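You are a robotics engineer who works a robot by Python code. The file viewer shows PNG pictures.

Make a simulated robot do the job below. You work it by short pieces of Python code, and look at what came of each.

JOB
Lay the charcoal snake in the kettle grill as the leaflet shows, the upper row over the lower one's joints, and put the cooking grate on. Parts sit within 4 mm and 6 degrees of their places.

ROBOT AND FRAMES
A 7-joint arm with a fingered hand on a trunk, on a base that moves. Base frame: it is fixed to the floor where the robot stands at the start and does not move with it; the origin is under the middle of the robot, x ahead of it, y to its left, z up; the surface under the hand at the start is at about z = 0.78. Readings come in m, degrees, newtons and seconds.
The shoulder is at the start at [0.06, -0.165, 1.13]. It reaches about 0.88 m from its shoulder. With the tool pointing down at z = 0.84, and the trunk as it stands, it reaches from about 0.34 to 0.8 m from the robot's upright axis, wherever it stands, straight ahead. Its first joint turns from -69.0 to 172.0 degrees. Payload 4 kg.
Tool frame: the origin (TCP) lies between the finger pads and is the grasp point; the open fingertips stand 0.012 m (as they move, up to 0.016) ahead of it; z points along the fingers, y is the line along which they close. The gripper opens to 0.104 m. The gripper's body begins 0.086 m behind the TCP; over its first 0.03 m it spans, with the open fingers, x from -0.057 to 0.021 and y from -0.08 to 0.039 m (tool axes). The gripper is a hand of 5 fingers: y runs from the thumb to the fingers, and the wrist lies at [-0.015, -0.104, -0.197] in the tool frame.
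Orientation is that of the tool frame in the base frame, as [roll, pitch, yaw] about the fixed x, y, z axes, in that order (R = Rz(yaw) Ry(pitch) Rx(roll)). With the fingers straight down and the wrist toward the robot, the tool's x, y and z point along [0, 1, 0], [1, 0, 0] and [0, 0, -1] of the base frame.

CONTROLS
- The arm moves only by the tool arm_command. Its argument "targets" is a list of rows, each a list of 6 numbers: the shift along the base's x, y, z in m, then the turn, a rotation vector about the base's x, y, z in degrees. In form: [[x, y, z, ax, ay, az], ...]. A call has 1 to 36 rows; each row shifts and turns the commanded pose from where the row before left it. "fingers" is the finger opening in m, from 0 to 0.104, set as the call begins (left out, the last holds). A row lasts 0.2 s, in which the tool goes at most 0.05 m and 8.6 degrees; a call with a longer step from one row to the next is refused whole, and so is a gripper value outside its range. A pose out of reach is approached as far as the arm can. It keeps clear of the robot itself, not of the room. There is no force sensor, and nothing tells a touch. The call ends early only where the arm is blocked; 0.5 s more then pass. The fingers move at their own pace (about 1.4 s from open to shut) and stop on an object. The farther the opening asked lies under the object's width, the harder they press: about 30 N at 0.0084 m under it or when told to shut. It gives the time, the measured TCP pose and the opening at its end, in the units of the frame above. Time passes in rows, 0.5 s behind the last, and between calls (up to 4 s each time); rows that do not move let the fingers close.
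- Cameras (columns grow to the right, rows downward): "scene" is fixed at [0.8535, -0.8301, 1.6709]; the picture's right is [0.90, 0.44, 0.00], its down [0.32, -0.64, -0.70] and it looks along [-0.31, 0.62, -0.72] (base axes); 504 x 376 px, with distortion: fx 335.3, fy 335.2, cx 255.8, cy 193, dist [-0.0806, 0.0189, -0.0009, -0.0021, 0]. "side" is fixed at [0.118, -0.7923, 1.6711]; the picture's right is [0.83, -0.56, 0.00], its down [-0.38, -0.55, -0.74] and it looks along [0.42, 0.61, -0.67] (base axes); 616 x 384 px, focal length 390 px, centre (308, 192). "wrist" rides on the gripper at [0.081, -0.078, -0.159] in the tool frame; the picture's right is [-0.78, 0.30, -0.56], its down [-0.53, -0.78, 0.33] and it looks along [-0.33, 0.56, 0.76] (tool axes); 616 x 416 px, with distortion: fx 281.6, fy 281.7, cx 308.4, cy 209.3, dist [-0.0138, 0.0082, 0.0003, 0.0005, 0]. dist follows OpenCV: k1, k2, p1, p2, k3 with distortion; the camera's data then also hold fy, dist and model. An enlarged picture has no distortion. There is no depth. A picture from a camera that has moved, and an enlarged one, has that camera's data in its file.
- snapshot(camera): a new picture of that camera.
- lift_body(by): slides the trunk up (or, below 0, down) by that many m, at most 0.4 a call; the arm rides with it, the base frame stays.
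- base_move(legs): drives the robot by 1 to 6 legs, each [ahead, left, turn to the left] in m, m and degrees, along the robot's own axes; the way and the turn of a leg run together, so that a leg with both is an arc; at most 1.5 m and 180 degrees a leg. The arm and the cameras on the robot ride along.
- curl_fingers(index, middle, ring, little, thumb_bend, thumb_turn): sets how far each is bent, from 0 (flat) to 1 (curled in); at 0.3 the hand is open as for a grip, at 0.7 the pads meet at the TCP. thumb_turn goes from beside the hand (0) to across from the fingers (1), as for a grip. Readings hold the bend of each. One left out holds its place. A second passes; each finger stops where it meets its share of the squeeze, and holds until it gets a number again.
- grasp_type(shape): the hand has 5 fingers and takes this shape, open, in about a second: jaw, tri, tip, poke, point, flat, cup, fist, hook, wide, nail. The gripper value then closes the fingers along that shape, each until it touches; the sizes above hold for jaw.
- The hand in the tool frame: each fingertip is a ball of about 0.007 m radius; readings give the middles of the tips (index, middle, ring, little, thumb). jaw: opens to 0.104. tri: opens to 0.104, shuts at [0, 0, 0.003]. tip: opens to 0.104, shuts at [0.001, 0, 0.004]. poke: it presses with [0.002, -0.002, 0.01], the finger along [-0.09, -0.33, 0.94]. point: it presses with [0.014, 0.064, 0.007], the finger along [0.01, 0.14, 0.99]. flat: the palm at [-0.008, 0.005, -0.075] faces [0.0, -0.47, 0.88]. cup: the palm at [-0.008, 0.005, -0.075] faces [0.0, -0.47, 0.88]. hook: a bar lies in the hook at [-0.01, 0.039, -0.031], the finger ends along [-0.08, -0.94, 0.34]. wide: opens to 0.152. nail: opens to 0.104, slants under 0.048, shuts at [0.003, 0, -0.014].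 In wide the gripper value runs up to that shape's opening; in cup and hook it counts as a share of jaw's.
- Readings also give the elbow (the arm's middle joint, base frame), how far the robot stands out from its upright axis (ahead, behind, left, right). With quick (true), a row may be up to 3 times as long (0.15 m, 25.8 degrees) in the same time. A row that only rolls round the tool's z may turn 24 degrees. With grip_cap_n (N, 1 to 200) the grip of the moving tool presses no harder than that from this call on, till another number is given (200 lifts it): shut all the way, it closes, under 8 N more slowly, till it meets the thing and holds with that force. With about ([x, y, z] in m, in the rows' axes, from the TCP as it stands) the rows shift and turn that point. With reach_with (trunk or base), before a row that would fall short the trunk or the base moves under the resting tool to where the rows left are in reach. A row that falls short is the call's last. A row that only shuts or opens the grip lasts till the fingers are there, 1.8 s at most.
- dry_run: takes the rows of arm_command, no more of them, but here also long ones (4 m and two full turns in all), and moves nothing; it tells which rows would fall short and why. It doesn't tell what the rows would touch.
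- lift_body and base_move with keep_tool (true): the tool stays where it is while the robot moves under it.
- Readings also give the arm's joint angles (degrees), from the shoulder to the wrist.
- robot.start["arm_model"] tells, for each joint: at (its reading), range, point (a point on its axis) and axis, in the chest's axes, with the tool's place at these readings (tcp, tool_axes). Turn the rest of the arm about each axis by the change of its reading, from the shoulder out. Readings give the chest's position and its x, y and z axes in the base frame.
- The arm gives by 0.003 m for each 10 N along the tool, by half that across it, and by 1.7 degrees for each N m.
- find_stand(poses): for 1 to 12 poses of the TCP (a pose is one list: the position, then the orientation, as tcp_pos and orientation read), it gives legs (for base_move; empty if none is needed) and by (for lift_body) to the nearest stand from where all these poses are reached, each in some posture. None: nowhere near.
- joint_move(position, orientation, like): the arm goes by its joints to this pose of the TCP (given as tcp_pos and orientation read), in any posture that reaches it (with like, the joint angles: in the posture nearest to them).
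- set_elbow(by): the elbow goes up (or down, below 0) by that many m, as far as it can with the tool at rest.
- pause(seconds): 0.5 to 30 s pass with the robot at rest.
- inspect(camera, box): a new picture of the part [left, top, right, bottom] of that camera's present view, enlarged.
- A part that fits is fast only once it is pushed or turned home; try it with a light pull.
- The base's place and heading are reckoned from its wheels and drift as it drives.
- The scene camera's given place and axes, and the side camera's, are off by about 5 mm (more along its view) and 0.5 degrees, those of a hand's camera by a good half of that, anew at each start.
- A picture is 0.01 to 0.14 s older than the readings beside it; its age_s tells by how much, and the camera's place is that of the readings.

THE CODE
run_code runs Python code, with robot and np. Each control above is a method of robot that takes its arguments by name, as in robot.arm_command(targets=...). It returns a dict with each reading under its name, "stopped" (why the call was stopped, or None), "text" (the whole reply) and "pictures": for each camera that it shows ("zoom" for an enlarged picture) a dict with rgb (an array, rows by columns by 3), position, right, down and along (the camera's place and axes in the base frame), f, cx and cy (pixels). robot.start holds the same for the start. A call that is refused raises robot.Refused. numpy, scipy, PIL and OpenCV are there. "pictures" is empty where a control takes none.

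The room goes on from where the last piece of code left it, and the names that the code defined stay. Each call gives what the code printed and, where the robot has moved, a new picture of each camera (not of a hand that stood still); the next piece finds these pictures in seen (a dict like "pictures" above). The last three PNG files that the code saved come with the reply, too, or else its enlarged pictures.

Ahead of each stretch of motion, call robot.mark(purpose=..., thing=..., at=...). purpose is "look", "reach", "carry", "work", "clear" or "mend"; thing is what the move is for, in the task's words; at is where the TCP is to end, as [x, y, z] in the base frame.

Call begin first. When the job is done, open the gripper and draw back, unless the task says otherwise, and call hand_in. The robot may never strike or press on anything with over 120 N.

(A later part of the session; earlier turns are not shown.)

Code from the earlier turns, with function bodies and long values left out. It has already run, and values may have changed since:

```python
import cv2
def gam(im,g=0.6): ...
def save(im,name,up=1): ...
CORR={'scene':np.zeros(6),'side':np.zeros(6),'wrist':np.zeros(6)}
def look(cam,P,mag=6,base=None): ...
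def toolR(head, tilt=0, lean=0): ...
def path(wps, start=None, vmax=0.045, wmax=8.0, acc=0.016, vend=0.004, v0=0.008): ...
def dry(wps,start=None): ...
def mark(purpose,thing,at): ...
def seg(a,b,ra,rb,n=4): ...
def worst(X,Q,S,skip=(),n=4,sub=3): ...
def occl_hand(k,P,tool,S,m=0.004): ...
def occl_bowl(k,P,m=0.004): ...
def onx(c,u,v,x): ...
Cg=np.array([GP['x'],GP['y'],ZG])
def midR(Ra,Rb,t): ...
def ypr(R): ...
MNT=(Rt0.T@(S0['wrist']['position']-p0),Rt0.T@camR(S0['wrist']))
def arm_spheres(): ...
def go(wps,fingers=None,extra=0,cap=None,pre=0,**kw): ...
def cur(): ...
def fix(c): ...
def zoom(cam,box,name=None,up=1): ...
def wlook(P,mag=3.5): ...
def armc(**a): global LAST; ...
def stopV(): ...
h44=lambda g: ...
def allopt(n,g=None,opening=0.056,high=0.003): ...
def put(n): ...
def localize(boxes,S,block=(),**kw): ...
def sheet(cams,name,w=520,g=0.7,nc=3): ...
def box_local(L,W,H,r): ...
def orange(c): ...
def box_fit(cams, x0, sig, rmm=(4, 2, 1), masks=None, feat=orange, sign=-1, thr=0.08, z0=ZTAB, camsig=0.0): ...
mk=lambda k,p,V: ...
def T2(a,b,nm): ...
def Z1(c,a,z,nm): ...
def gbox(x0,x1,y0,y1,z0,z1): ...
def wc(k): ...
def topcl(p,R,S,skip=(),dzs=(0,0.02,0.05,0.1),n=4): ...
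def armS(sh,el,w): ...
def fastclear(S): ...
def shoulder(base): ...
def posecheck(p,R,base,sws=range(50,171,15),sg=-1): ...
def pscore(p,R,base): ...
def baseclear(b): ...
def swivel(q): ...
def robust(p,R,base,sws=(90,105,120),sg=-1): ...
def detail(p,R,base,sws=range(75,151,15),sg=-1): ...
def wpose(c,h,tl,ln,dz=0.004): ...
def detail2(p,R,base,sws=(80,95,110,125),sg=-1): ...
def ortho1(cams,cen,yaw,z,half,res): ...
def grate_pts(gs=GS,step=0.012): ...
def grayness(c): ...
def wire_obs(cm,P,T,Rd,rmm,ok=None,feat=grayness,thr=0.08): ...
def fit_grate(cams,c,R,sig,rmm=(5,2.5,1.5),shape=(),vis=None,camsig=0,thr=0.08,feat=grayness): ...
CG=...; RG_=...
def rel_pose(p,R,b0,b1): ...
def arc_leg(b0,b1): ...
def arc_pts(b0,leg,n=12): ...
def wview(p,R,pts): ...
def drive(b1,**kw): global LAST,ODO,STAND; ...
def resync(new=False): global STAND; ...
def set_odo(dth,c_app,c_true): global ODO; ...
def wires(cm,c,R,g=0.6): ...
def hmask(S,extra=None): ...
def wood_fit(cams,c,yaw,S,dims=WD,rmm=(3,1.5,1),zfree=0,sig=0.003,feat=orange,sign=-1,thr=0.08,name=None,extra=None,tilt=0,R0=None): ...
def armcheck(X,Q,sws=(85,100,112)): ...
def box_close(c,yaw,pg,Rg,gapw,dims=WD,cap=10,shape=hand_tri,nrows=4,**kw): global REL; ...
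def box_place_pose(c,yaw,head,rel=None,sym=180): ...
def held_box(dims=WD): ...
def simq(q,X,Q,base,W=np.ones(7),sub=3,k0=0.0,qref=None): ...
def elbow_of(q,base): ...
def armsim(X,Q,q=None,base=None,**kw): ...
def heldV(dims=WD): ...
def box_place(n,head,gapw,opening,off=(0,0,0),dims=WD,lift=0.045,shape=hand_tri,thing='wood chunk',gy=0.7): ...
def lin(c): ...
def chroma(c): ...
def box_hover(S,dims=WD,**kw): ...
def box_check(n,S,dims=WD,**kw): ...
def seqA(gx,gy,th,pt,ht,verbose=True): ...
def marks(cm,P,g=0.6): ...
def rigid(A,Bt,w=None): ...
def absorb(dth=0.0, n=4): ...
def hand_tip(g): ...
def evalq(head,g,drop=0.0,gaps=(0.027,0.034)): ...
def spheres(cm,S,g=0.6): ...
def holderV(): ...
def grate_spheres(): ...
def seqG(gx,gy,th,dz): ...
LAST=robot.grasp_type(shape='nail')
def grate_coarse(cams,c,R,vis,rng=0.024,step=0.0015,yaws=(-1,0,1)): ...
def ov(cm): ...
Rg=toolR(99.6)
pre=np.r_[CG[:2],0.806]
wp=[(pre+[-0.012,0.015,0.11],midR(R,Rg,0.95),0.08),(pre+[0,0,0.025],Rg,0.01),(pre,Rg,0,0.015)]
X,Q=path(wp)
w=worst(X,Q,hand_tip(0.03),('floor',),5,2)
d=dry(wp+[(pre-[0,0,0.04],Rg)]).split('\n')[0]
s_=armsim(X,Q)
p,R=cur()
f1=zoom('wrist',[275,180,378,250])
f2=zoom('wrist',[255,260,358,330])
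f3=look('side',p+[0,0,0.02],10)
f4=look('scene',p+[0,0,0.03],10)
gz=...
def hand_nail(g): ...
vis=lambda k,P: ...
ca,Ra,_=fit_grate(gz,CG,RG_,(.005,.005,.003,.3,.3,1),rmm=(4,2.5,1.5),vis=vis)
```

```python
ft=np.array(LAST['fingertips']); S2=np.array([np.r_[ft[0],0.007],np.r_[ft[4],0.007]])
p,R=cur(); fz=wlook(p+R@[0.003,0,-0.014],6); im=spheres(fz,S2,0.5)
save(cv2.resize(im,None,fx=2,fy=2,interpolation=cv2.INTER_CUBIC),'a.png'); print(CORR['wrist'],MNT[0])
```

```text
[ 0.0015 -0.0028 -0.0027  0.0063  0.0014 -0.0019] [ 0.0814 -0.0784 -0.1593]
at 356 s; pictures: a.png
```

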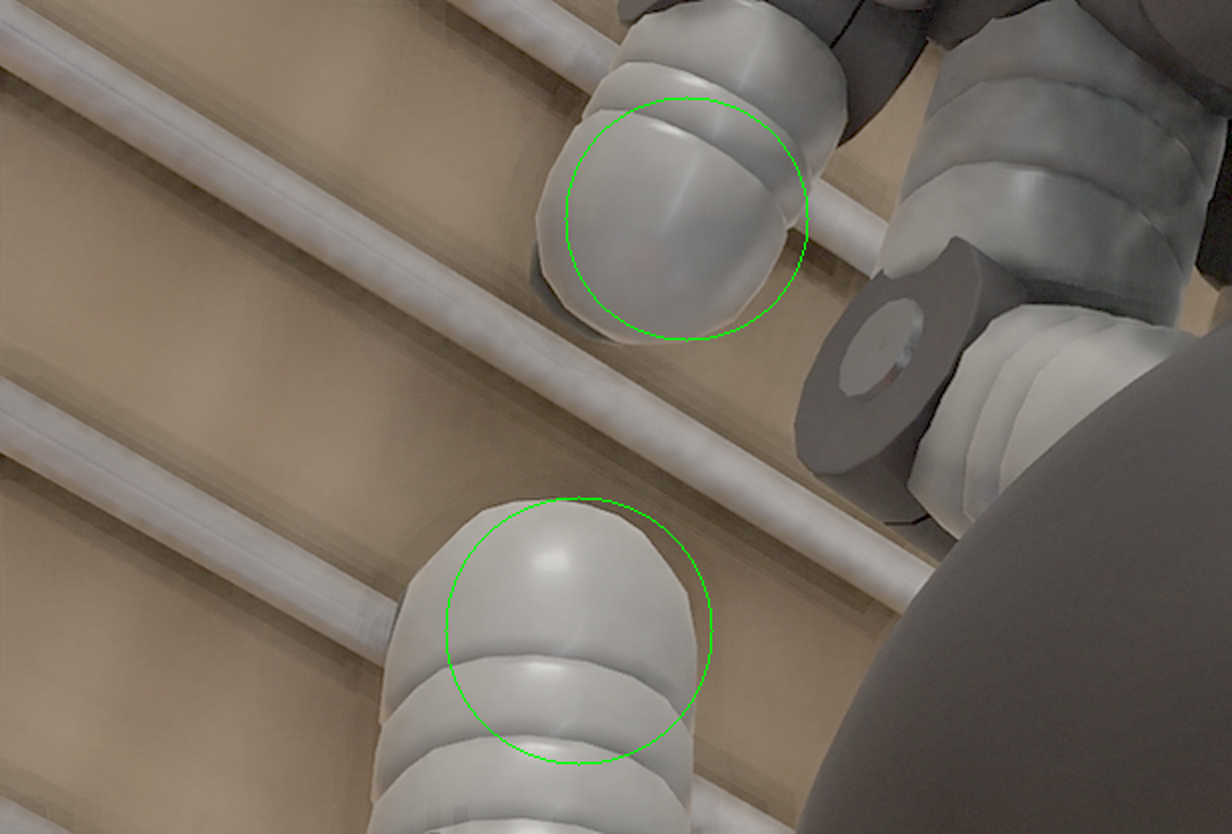

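```python
CGa,RGa=ca.copy(),Ra.copy(); Rg=toolR(ypr(RGa)[0]+90,0,0)
pre=np.r_[CGa[:2],0.800]-Rg@[0.003,0,0]; go([(pre,Rg,0,0.004)],fingers=0.0465,extra=2); print(LAST['finger_gap'],LAST['fingertips'],LAST['bend'])
p,R=cur(); ft=np.array(LAST['fingertips']); S2=np.array([np.r_[ft[0],0.007],np.r_[ft[4],0.007]])
f1=wlook(p+R@(ft[0]+[0,0.008,-0.005]),6); f2=wlook(p+R@(ft[4]+[0,-0.008,-0.005]),6); save(np.hstack([spheres(f1,S2,0.45),spheres(f2,S2,0.45)]),'a.png')
def grate_now(sig=(.005,.005,.003,1,1,1),init=None,g=0.047,rmm=(4,2.5,1.5),extra=()):
    gz=[zoom('wrist',[0,60,310,270]),zoom('wrist',[0,205,310,416]),zoom('wrist',[200,60,400,195]),zoom('wrist',[280,315,430,416])]+list(extra); c0,R0=init or (CGa,RGa); Sn=np.vstack([hand_nail(g),arm_spheres()]); tool=cur()
    vis=lambda k,P:~occl_hand(k,P,tool,Sn,0.004)&(~occl_bowl(k,P,0.004))
    c,Rr,_=fit_grate(gz,c0,R0,sig,rmm=rmm,vis=vis); p,R=cur(); print('grate centre in tool',(R.T@(c-p)*1000).round(1),'rel ypr',ypr(R.T@Rr@toolR(90)).round(2)); return c,Rr,gz
CGa,RGa,gz=grate_now()
```

```text
0.0465 [[0.0008, 0.0309, -0.0137], [-0.0089, -0.0043, -0.0468], [-0.0248, -0.0064, -0.0545], [-0.0372, -0.0087, -0.0613], [0.0011, -0.0312, -0.0145]] [0.6, 0.93, 0.95, 0.96, 0.39, 1.0]
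grate [0.4884 0.451  0.7831] [ 9.2 -0.1 -0.1] {} n [95, 54, 40, 17] med mm 0.07 
grate centre in tool [ 2.8 -0.2 16.8] rel ypr [ 0.4 -0.1  0.1]
at 357 s; pictures: scene, wrist, side, a.png
```

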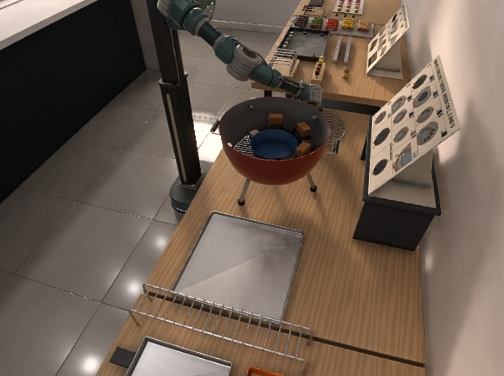

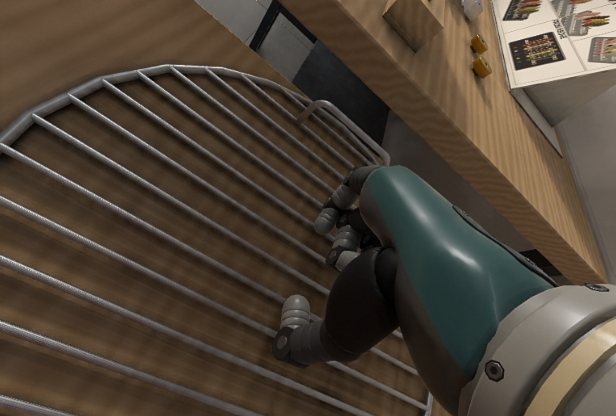

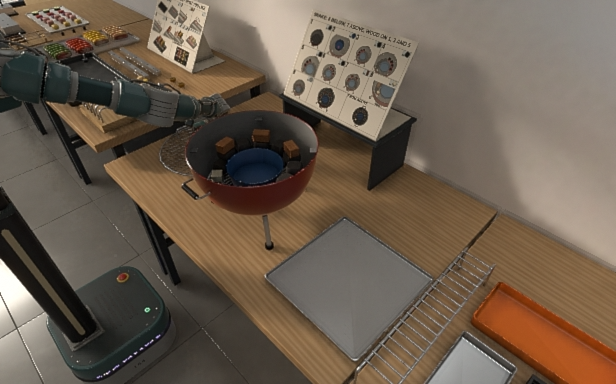

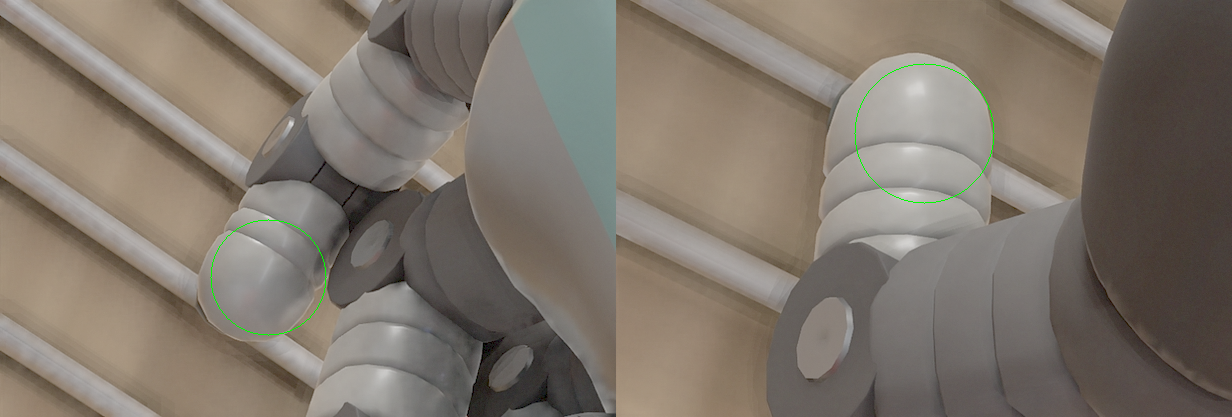

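```python
for nm,cm,u,v,xs in (('idx tip',f1,259,281,(0.001,)),('idx DIP',f1,277,135,(0.009,0.011,0.013)),('th tip',f2,296,135,(0.001,)),('th IP',f2,210,340,(0.009,0.011,0.013))):
    print(nm,[(onx(cm,u,v,x)*1000).round(1).tolist() for x in xs])
# disc ellipse gives no depth, so show the view enlarged for a closer look at nails
save(np.hstack([cv2.resize(gam(f1['rgb'],0.4)[160:380,160:380],None,fx=3.2,fy=3.2,interpolation=cv2.INTER_CUBIC),cv2.resize(gam(f2['rgb'],0.4)[30:250,170:390],None,fx=3.2,fy=3.2,interpolation=cv2.INTER_CUBIC)]),'a.png')
```

```text
idx tip [[1.0, 30.9, -12.1]]
idx DIP [[9.0, 44.7, -19.6], [11.0, 41.4, -23.5], [13.0, 38.1, -27.4]]
th tip [[1.0, -31.2, -12.0]]
th IP [[9.0, -53.5, -23.8], [11.0, -54.2, -27.6], [13.0, -54.8, -31.3]]
at 357 s; pictures: a.png
```

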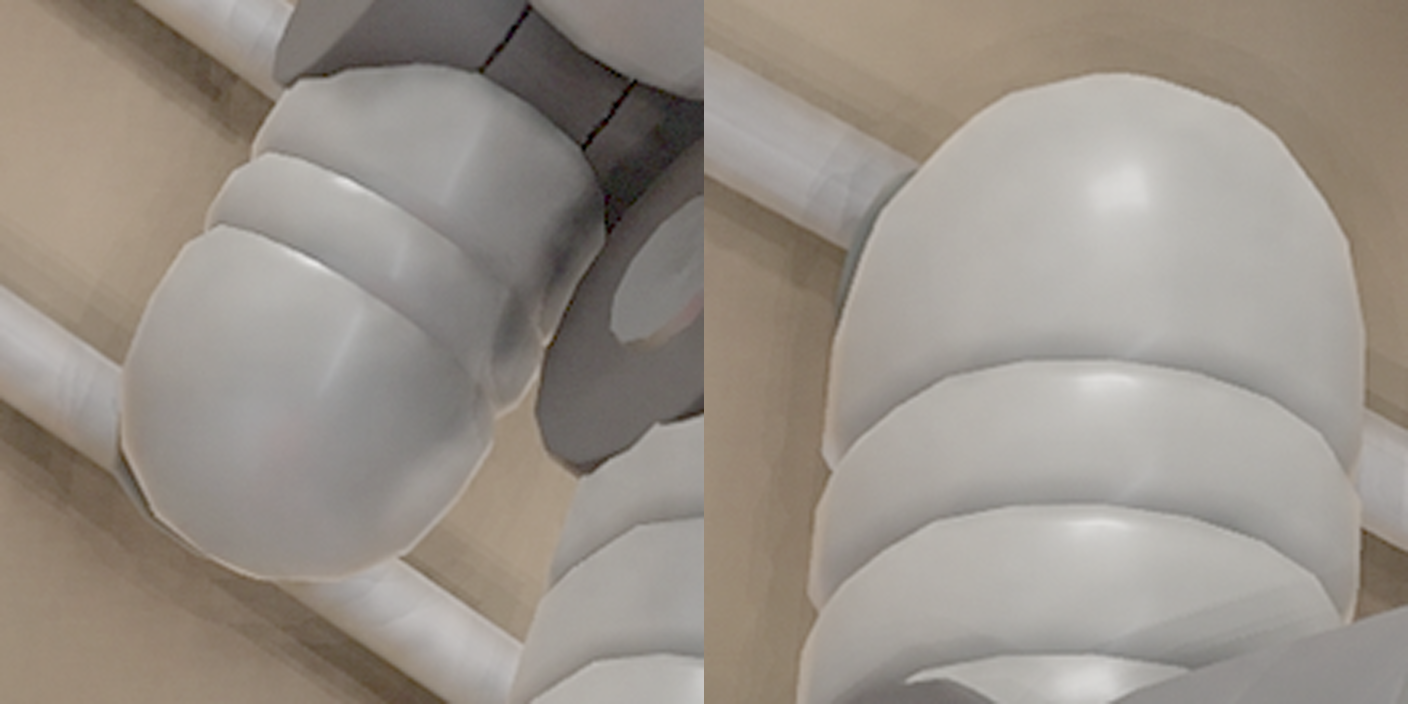

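```python
p,R=cur(); Rg=toolR(ypr(RGa)[0]+90); rel=R.T@(CGa-p); tgt=CGa-Rg@[0.0013,0,rel[2]-0.0232]; print(((tgt-p)*1000).round(1))
go([(tgt+[0,0,0.008],Rg,0.002,0.008),(tgt,Rg,0,0.004)],vend=0.002); print(LAST['finger_gap'],LAST['fingertips'],LAST['tcp_pos'])
CGb,RGb,gz=grate_now(); print('grate moved',((CGb-CGa)*1000).round(1))
p,R=cur(); ft=np.array(LAST['fingertips']); S2=np.array([np.r_[ft[0],0.007],np.r_[ft[4],0.007]])
f1=wlook(p+R@(ft[0]+[0,0.004,0]),6); f2=wlook(p+R@(ft[4]+[0,-0.004,0]),6); save(np.hstack([gam(f1['rgb'],0.45),gam(f2['rgb'],0.45)]),'a.png')
```

```text
[ -1.5  -0.5 -23.2]
0.0467 [[0.0008, 0.0309, -0.0137], [-0.0089, -0.0043, -0.0468], [-0.0248, -0.0064, -0.0545], [-0.0372, -0.0087, -0.0613], [0.0011, -0.0312, -0.0145]] [0.4942, 0.4442, 0.7771]
grate [0.4879 0.4515 0.782 ] [9.4 0.1 0.2] {} n [75, 42, 36, 13] med mm 0.07 
grate centre in tool [ 1.7  0.6 -5.2] rel ypr [-0.2  0.1 -0.2]
grate moved [-0.5  0.6 -1.1]
at 358 s; pictures: scene, wrist, side, a.png
```

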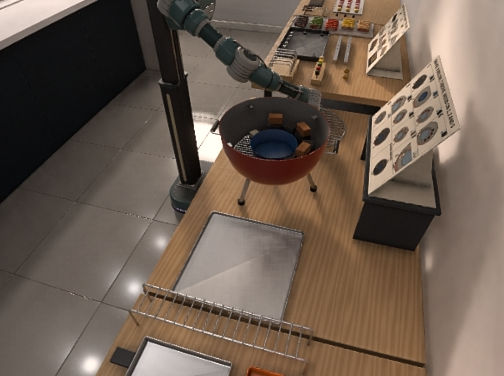

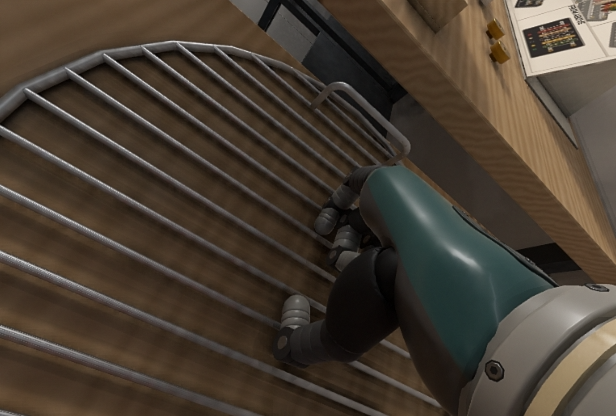

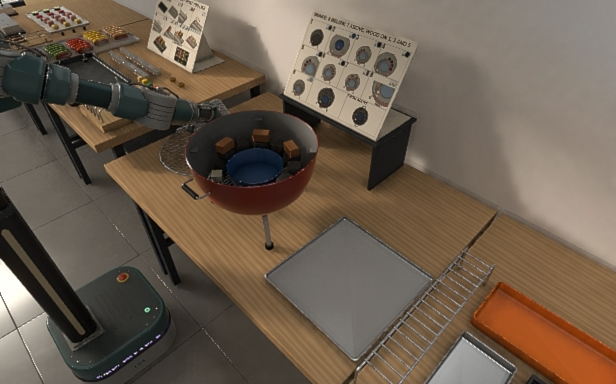

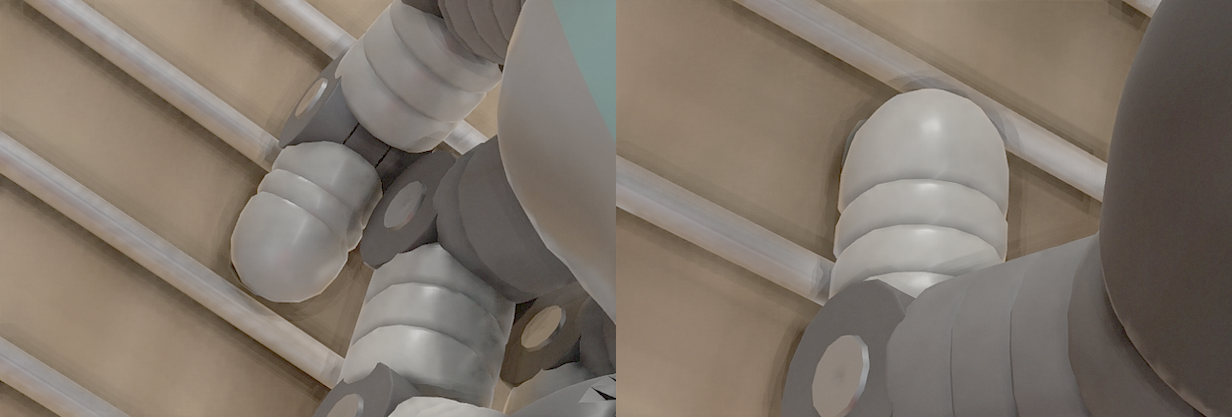

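```python
armc(targets=[[0]*6]*4,fingers=0.0,grip_cap_n=20); print(LAST['finger_gap'],LAST['fingertips'],LAST['bend'])
CGc,RGc,gz=grate_now(init=(CGb,RGb),g=0.038)
p,R=cur(); ft=np.array(LAST['fingertips'])
f1=wlook(p+R@(ft[0]+[0,0.0,0]),6); f2=wlook(p+R@(ft[4]+[0,-0.0,0]),6); save(np.hstack([gam(f1['rgb'],0.45),gam(f2['rgb'],0.45)]),'a.png')
def seat(c,Rr):
    p,R=cur(); ft=np.array(LAST['fingertips']); out=[]
    for j,s in ((0,1),(4,-1)):
        tip=p+R@(ft[j]+[0,0,0.002]); d=Rr.T@(tip-c)-[0,s*0.022,0.0011]; out.append(('x %.1f out %.1f above %.1f'%(d[0]*1000,s*d[1]*1000,d[2]*1000)))
    print('seat index:',out[0],'| thumb:',out[1])
seat(CGc,RGc)
```

```text
0.0422 [[0.0005, 0.0283, -0.0134], [-0.0089, -0.0032, -0.0574], [-0.0246, -0.0038, -0.0661], [-0.0367, -0.0049, -0.0709], [0.0019, -0.0285, -0.0139]] [0.62, 1.0, 1.0, 1.0, 0.43, 1.0]
grate [0.4878 0.4515 0.7818] [9.4 0.1 0.2] {} n [76, 43, 36, 12] med mm 0.07 
grate centre in tool [ 1.9  0.6 -5. ] rel ypr [-0.2  0.1 -0.3]
seat index: x 1.4 out 5.7 above 5.1 | thumb: x -0.2 out 7.0 above 5.9
at 361 s; pictures: scene, wrist, side, a.png
```

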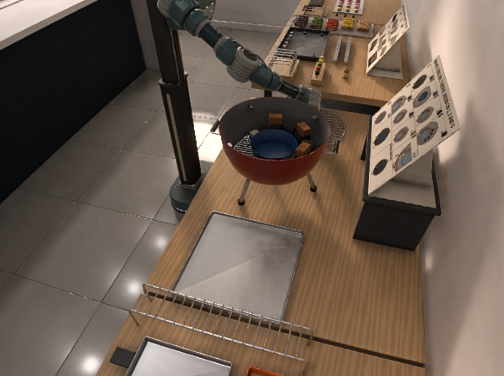

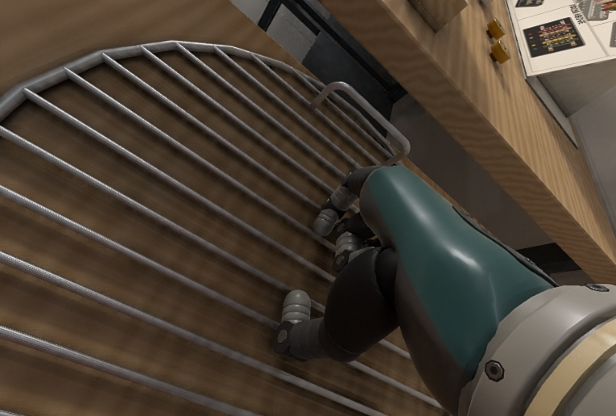

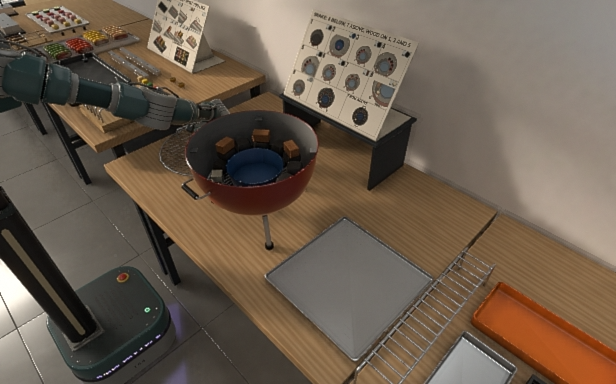

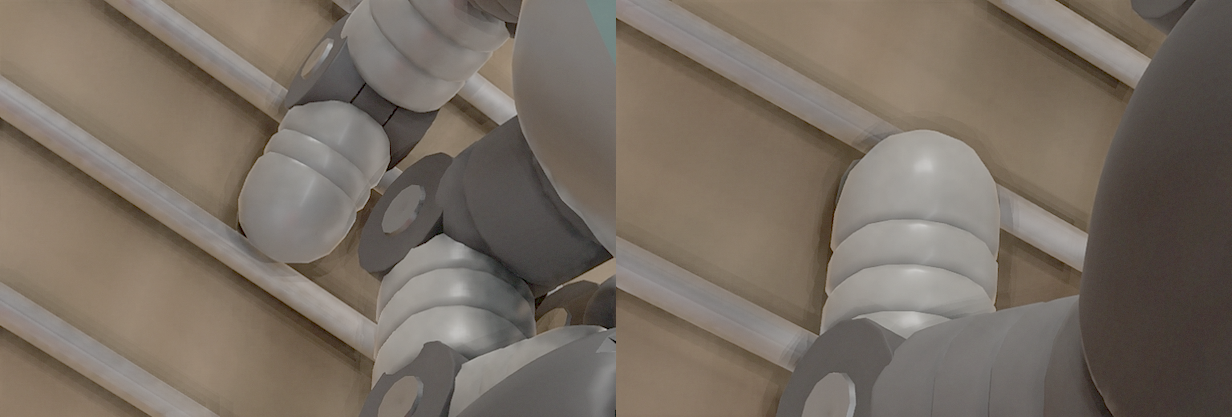

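```python
p,R=cur(); pp=np.r_[Cg[:2],p[2]+1.022-0.7833]; mark('carry','cooking grate',pp)
go([(p+[0,0,0.013],R,0,0.004)],v0=0.003,vend=0.002); print(LAST['finger_gap'],LAST['fingertips'],LAST['bend'])
best=None
gz=[zoom('wrist',[0,60,310,270]),zoom('wrist',[0,205,310,416])]; save(np.hstack([wires(k,CGc+[0,0,0.011],RGc) for k in gz]),'b.png')
CGd,RGd,gz=grate_now(init=(CGc+[0,0,0.009 if LAST['finger_gap']>0.02 else 0],RGc),g=0.038,sig=(.005,.005,.008,3,3,2),rmm=(7,5,3,1.5)); seat(CGd,RGd)
p,R=cur(); ft=np.array(LAST['fingertips']); f1=wlook(p+R@(ft[0]),6); f2=wlook(p+R@(ft[4]),6); save(np.hstack([gam(f1['rgb'],0.45),gam(f2['rgb'],0.45)]),'a.png')
```

```text
0.0103 [[0.0031, 0.0107, -0.0132], [-0.0091, -0.0042, -0.048], [-0.0255, -0.0071, -0.0548], [-0.0358, -0.0084, -0.0616], [0.002, -0.0144, -0.015]] [0.74, 0.93, 0.95, 0.96, 0.5, 1.0]
grate [0.487  0.4527 0.7818] [9.4 0.1 0.1] {} n [88, 47, 34, 16] med mm 0.07 
grate centre in tool [2.5 2.  8.1] rel ypr [-0.2  0.2 -0.2]
seat index: x -0.7 out -13.3 above 18.1 | thumb: x 0.3 out -5.6 above 20.0
at 362 s; pictures: scene, wrist, side, b.png, a.png
```

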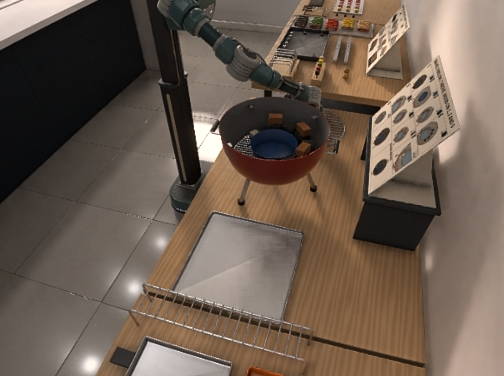

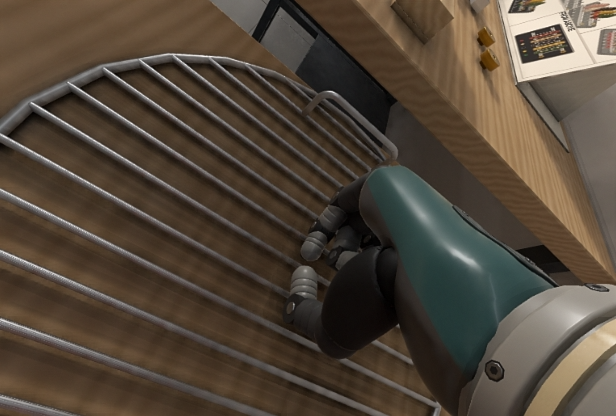

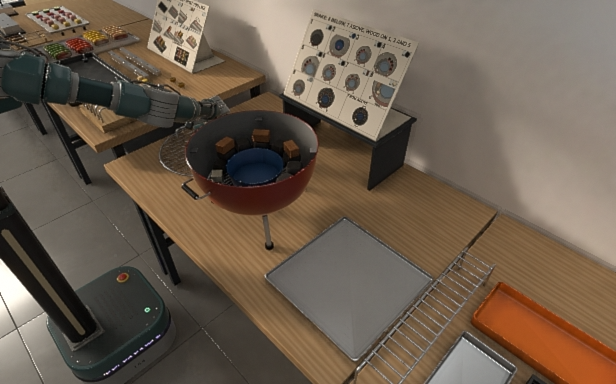

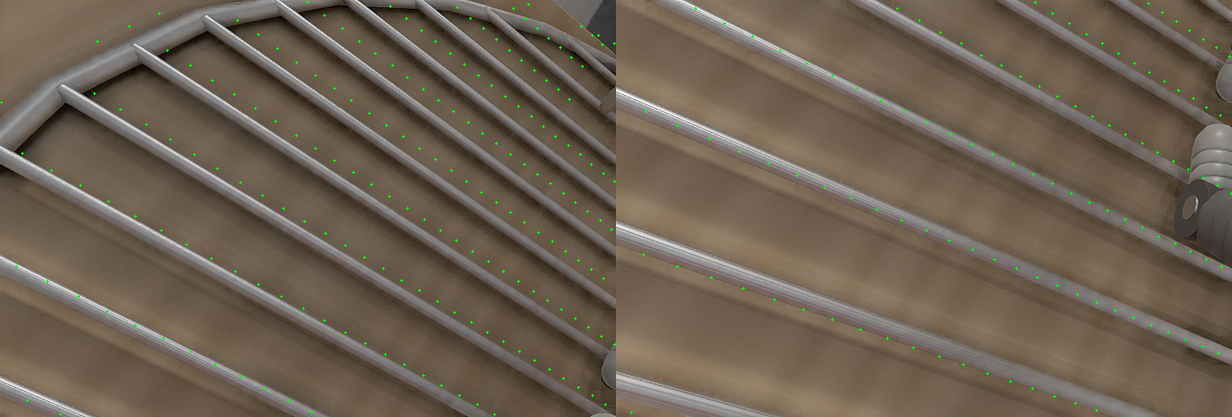

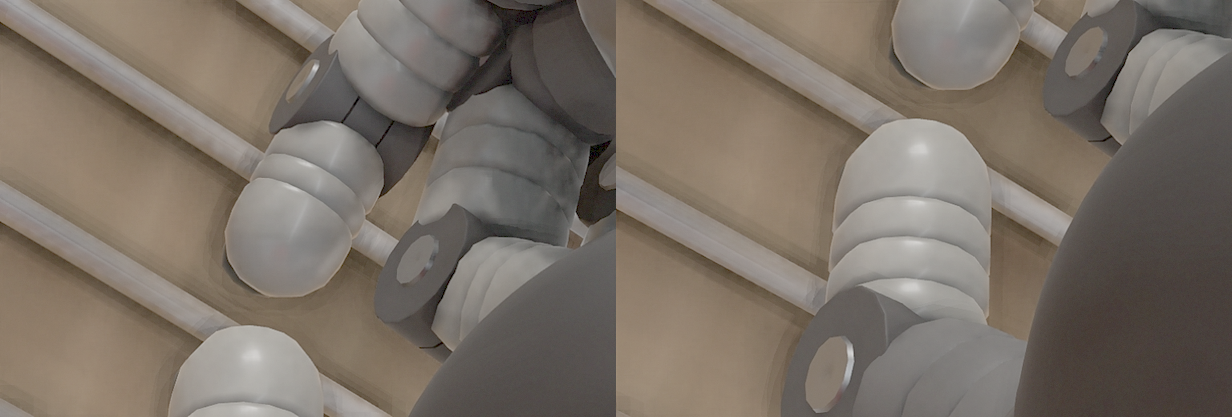

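```python
CGa,RGa=CGd.copy(),RGd.copy(); p,R=cur(); Rg=toolR(ypr(RGa)[0]+90); pre=CGa-Rg@[0.0003,0,0.0225]; print(((pre-p)*1000).round(1))
mark('mend','cooking grate',CGa+[0,0,0.006]); go([(pre,Rg,0,0.008)],fingers=0.0935,extra=3); print(LAST['finger_gap'],LAST['fingertips'],LAST['bend'])
hand_nail_=hand_nail
def hand_nail(g): return hand_tip(g) if g>0.06 else hand_nail_(g)
CGa,RGa,gz=grate_now(g=0.093)
p,R=cur(); ft=np.array(LAST['fingertips']); S2=np.array([np.r_[ft[0],0.007],np.r_[ft[4],0.007]])
f1=wlook(p+R@(ft[0]+[0,0.0,-0.012]),6); f2=wlook(p+R@(ft[4]+[0,0,-0.012]),5); save(np.hstack([spheres(f1,S2,0.45),spheres(f2,S2,0.45)]),'a.png')
```

```text
[-2.4  1.6 14.4]
0.0953 [[-0.0001, 0.0533, 0.0034], [-0.0088, -0.0037, -0.0474], [-0.0255, -0.0071, -0.0548], [-0.0358, -0.0084, -0.0616], [0.0004, -0.054, 0.0033]] [0.33, 0.93, 0.95, 0.96, 0.33, 0.98]
grate [0.4865 0.4525 0.7809] [9.5 0.  0.2] {} n [98, 57, 40, 18] med mm 0.08 
grate centre in tool [ 0.7 -0.2 23.5] rel ypr [-0.1  0.1 -0.2]
at 364 s; pictures: scene, wrist, side, a.png
```

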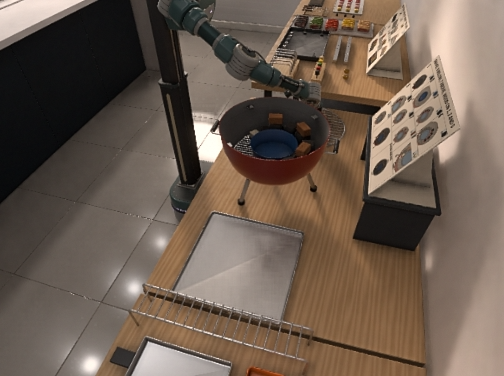

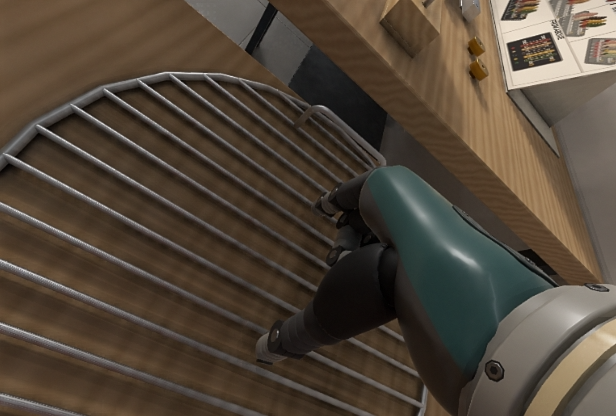

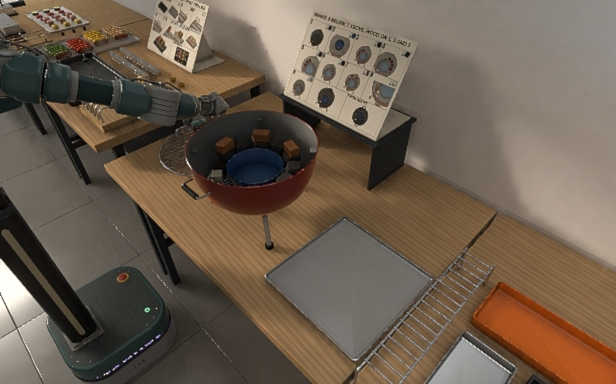

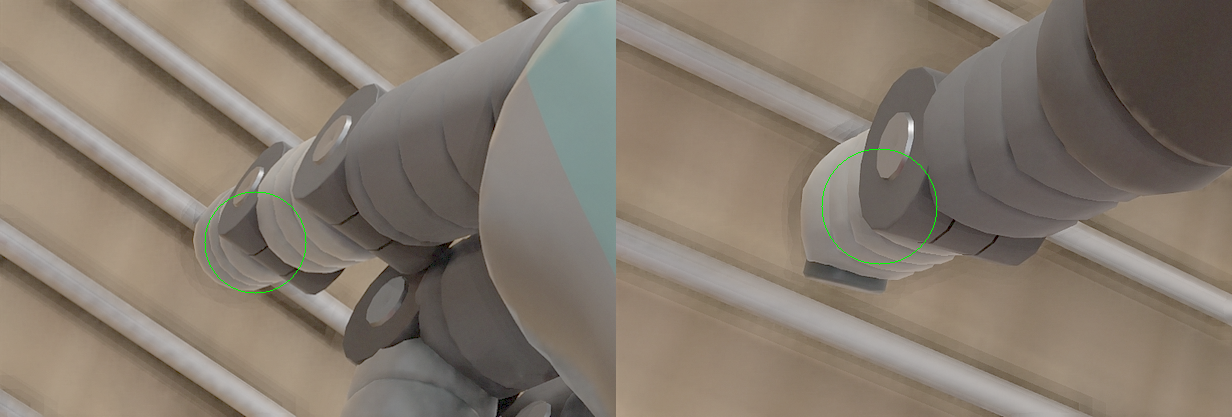

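```python
import inspect as _i
print(LAST['fingertips'], LAST.get('opening'), cur()[0])
print({k:v for k,v in LAST.items() if k not in('pictures','text')})
```

```text
[[-0.0001, 0.0533, 0.0034], [-0.0088, -0.0037, -0.0474], [-0.0255, -0.0071, -0.0548], [-0.0358, -0.0084, -0.0616], [0.0004, -0.054, 0.0033]] None [0.4871 0.4528 0.8044]
{'stopped': None, 'clock': 363.5, 'tcp_pos': [0.49, 0.4471, 0.806], 'orientation': [-179.8, 0.2, -170.5], 'finger_gap': 0.0953, 'shape': 'nail', 'bend': [0.33, 0.93, 0.95, 0.96, 0.33, 0.98], 'fingertips': [[-0.0001, 0.0533, 0.0034], [-0.0088, -0.0037, -0.0474], [-0.0255, -0.0071, -0.0548], [-0.0358, -0.0084, -0.0616], [0.0004, -0.054, 0.0033]], 'joint angles': [62.3, 20.7, -96.7, 50.6, 121.3, -46.4, -81.1], 'elbow': [0.3068, 0.1677, 1.1628], "joints allow a turn about the tool's z of": [30.0, -30.0], 'trunk travel left (down, up)': [-0.811, 0.099], 'robot x, y, heading': [-0.0808, 0.3672, 10.2], 'stands out': [0.64, 0.24, 0.24, 0.339], 'chest position': [-0.0766, 0.3671, 1.3159], 'chest axes': [[0.9843, 0.1763, -0.0031], [-0.1763, 0.9843, 0.0019], [0.0034, -0.0013, 1.0]]}
at 364 s; pictures: none, as the robot has not moved
```

```python
c,Rr,gz=grate_now(g=0.0935)
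print(c, ypr(Rr))
w=robot.snapshot(camera='wrist')['pictures']['wrist']['rgb']
from PIL import Image
Image.fromarray(w).resize((1232,832)).save('w.png')
s=robot.snapshot(camera='side')['pictures']['side']['rgb']
Image.fromarray(s).resize((1232,768)).save('s.png')
s=robot.snapshot(camera='scene')['pictures']['scene']['rgb']
Image.fromarray(s).resize((1008,752)).save('sc.png')
```

```text
grate [0.4865 0.4525 0.7809] [9.5 0.1 0.2] {} n [98, 57, 39, 18] med mm 0.08 
grate centre in tool [ 0.7 -0.2 23.5] rel ypr [-0.1  0.1 -0.2]
[0.4865 0.4525 0.7809] [9.5 0.1 0.2]
at 364 s; pictures: w.png, s.png, sc.png
```

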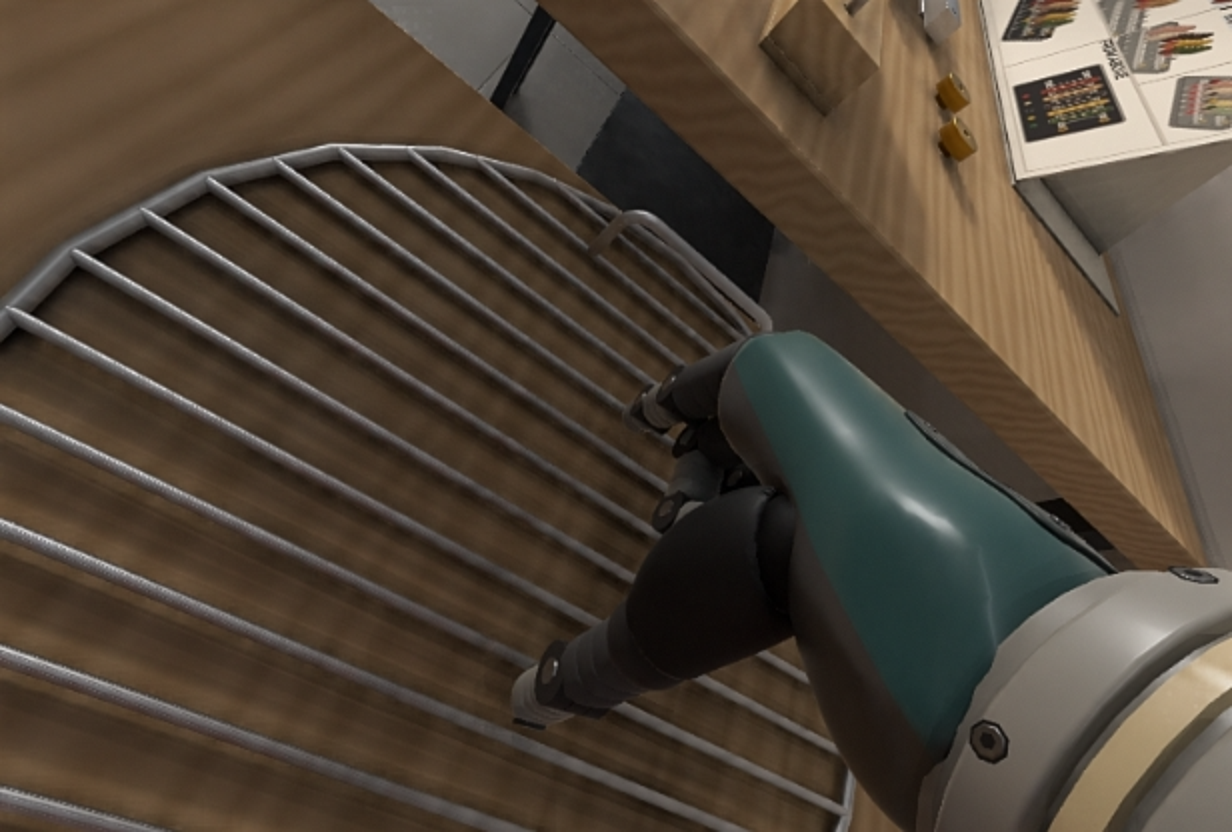

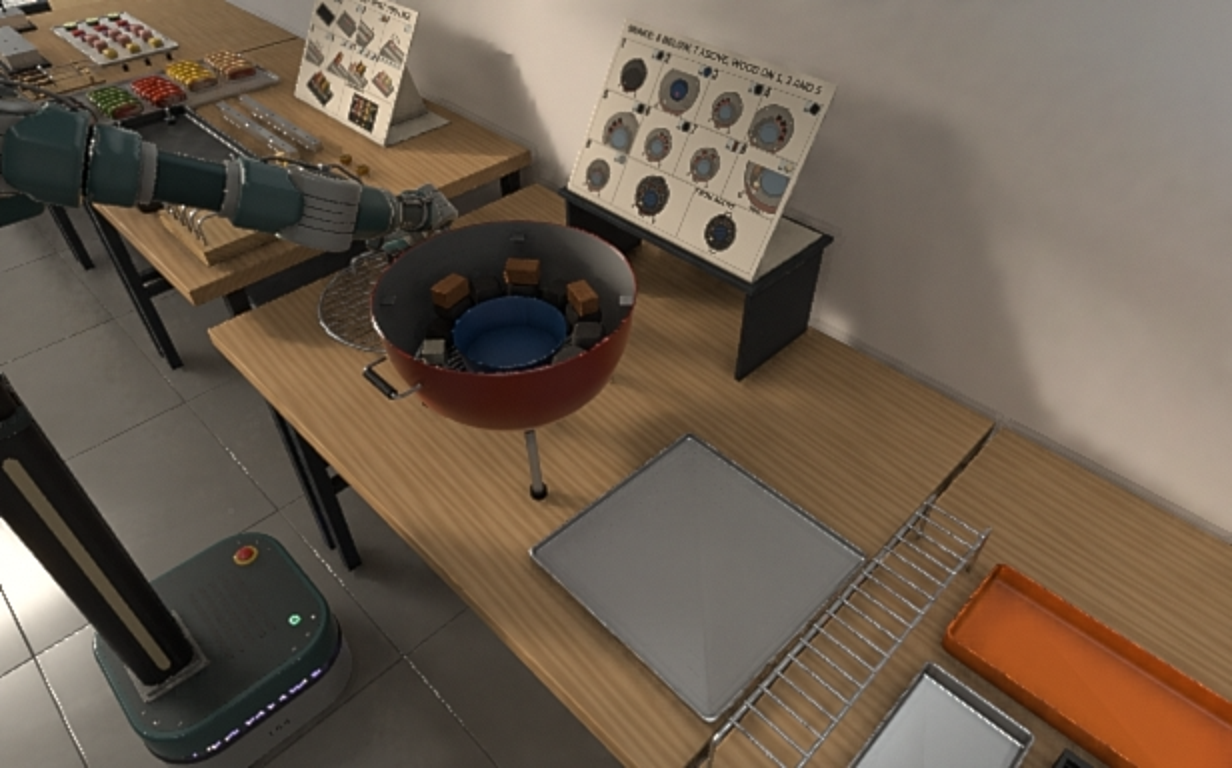

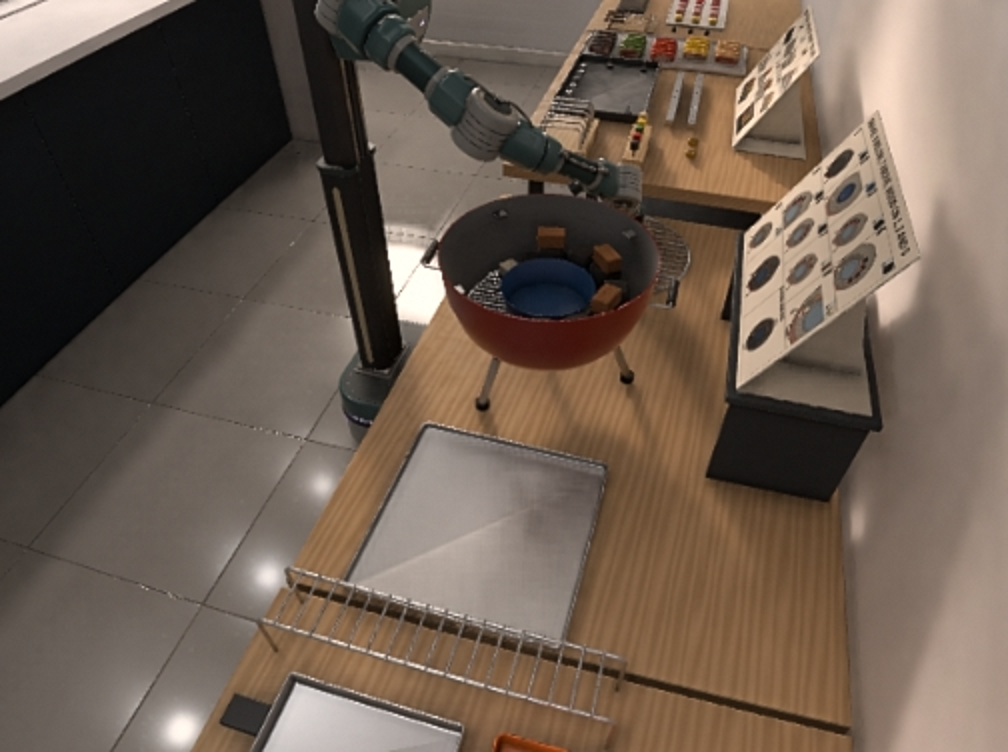

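```python
def seat(c,Rr,b=0.044):
    p,R=cur(); ft=np.array(LAST['fingertips']); out=[]
    for j,s in ((0,1),(4,-1)):
        tip=p+R@(ft[j]+[0,0,0.00175]); d=Rr.T@(tip-c)-[0,s*b,0.0011]; out.append(('x %.1f out %.1f above %.1f'%(d[0]*1000,s*d[1]*1000,d[2]*1000)))
    print('seat index:',out[0],'| thumb:',out[1],'gap',LAST['finger_gap'])
seat(c,Rr)
p,R=cur()
pg=p+R@np.array([0.0005,0,0.0185])
mark('reach','cooking grate',pg)
go([(p+R@np.array([0.0005,0,0.012]),R,0,0.008),(pg,R,0,0.003)],v0=0.004,vend=0.002)
print(LAST['tcp_pos'],LAST['finger_gap'],LAST['fingertips'])
c1,R1,gz=grate_now(init=(c,Rr),g=0.0935,sig=(.003,.003,.006,1,1,1)); seat(c1,R1)
w=zoom('wrist',[220,140,420,390],'w.png',1.5)
```

```text
seat index: x 0.9 out 9.5 above 17.1 | thumb: x 0.1 out 9.8 above 17.6 gap 0.0953
[0.4894, 0.4464, 0.789] 0.0956 [[-0.0001, 0.0533, 0.0034], [-0.0088, -0.0037, -0.0474], [-0.0255, -0.0071, -0.0548], [-0.0358, -0.0084, -0.0616], [-0.0005, -0.0548, 0.0037]]
grate [0.4867 0.4522 0.7793] [ 9.5 -0.   0. ] {} n [86, 49, 39, 16] med mm 0.06 
grate centre in tool [-0.  -0.6  6.9] rel ypr [-0.1  0.  -0. ]
seat index: x 0.2 out 9.9 above 0.6 | thumb: x 0.4 out 10.2 above 0.4 gap 0.0956
at 365 s; pictures: scene, wrist, side, w.png
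```

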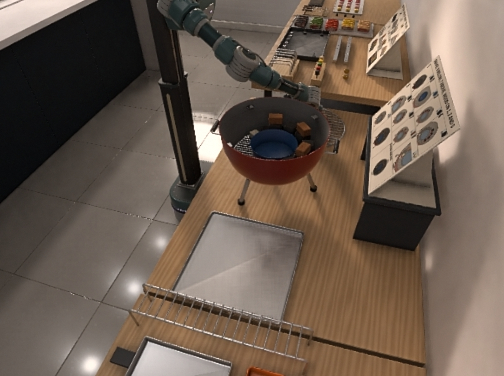

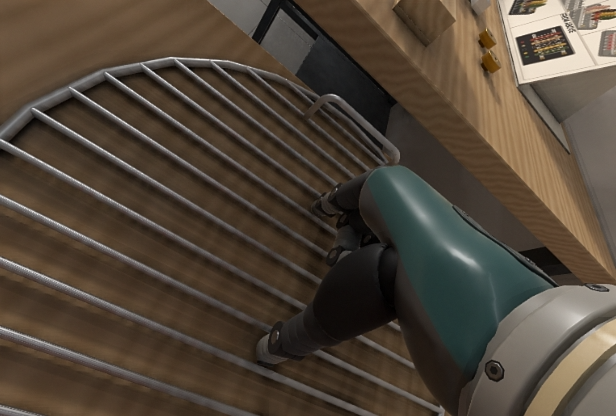

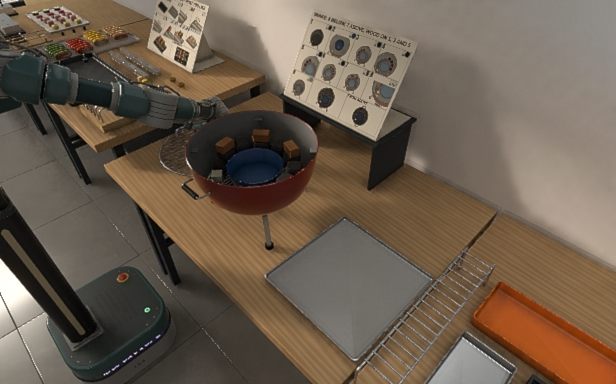

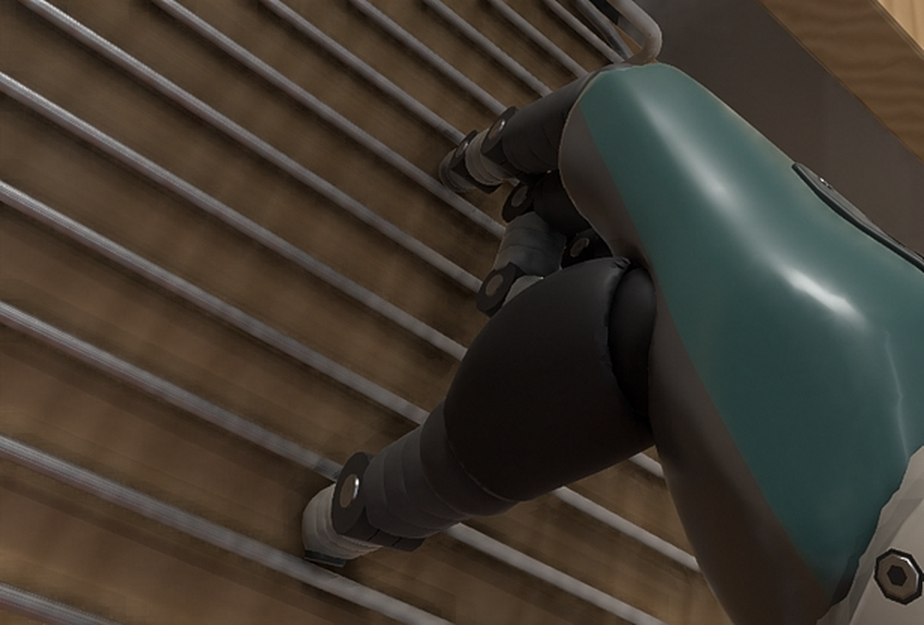

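```python
armc(targets=[[0,0,-0.002,0,0,0],[0]*6,[0]*6,[0]*6],fingers=0.078,grip_cap_n=20)
print(LAST['stopped'],LAST['clock'],LAST['tcp_pos'],LAST['finger_gap'],LAST['fingertips'],LAST['bend'])
c2,R2,gz=grate_now(init=(c1+[0,0,-0.001],R1),g=0.09,sig=(.003,.003,.006,1,1,1)); seat(c2,R2)
w=zoom('wrist',[220,140,420,390],'w.png',1.5)
print(LAST['text'][:600])
```

```text
POSE DIFFERS [ 0.7 -0.1  6.4] [ 0.3 -0.  -0.1]
None 365.8 [0.4915, 0.4458, 0.7909] 0.0833 [[-0.0004, 0.0488, 0.0036], [-0.0089, -0.003, -0.051], [-0.0247, -0.0074, -0.0592], [-0.0345, -0.0074, -0.0647], [0.0006, -0.0518, 0.003]] [0.38, 0.96, 0.98, 0.99, 0.39, 0.98]
grate [0.486  0.4517 0.7825] [ 9.5 -0.   0.2] {} n [88, 50, 40, 17] med mm 0.08 
grate centre in tool [ 1.4 -0.8  8.2] rel ypr [-0.2  0.1  0.1]
seat index: x 1.9 out 5.6 above 1.8 | thumb: x 0.7 out 7.0 above 2.2 gap 0.0833
clock: 365.8
tcp_pos: [0.4915, 0.4458, 0.7909]
orientation: [179.8, 0.0, -170.5]
finger_gap: 0.0833
shape: nail
bend: [0.38, 0.96, 0.98, 0.99, 0.39, 0.98]
fingertips: [[-0.0004, 0.0488, 0.0036], [-0.0089, -0.003, -0.051], [-0.0247, -0.0074, -0.0592], [-0.0345, -0.0074, -0.0647], [0.0006, -0.0518, 0.003]]
joint angles: [60.0, 18.3, -94.7, 45.2, 122.0, -47.6, -84.9]
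elbow: [0.3057, 0.182, 1.1477]
joints allow a turn about the tool's z of: [30.0, -20.0]
trunk travel left (down, up): [-0.811, 0.099]
robot x, y, heading: [-0.0809, 0.3672, 10.1]
stands out: [0.641, 0.24, 0.24, 0.323]
chest position:
at 366 s; pictures: scene, wrist, side, w.png
```

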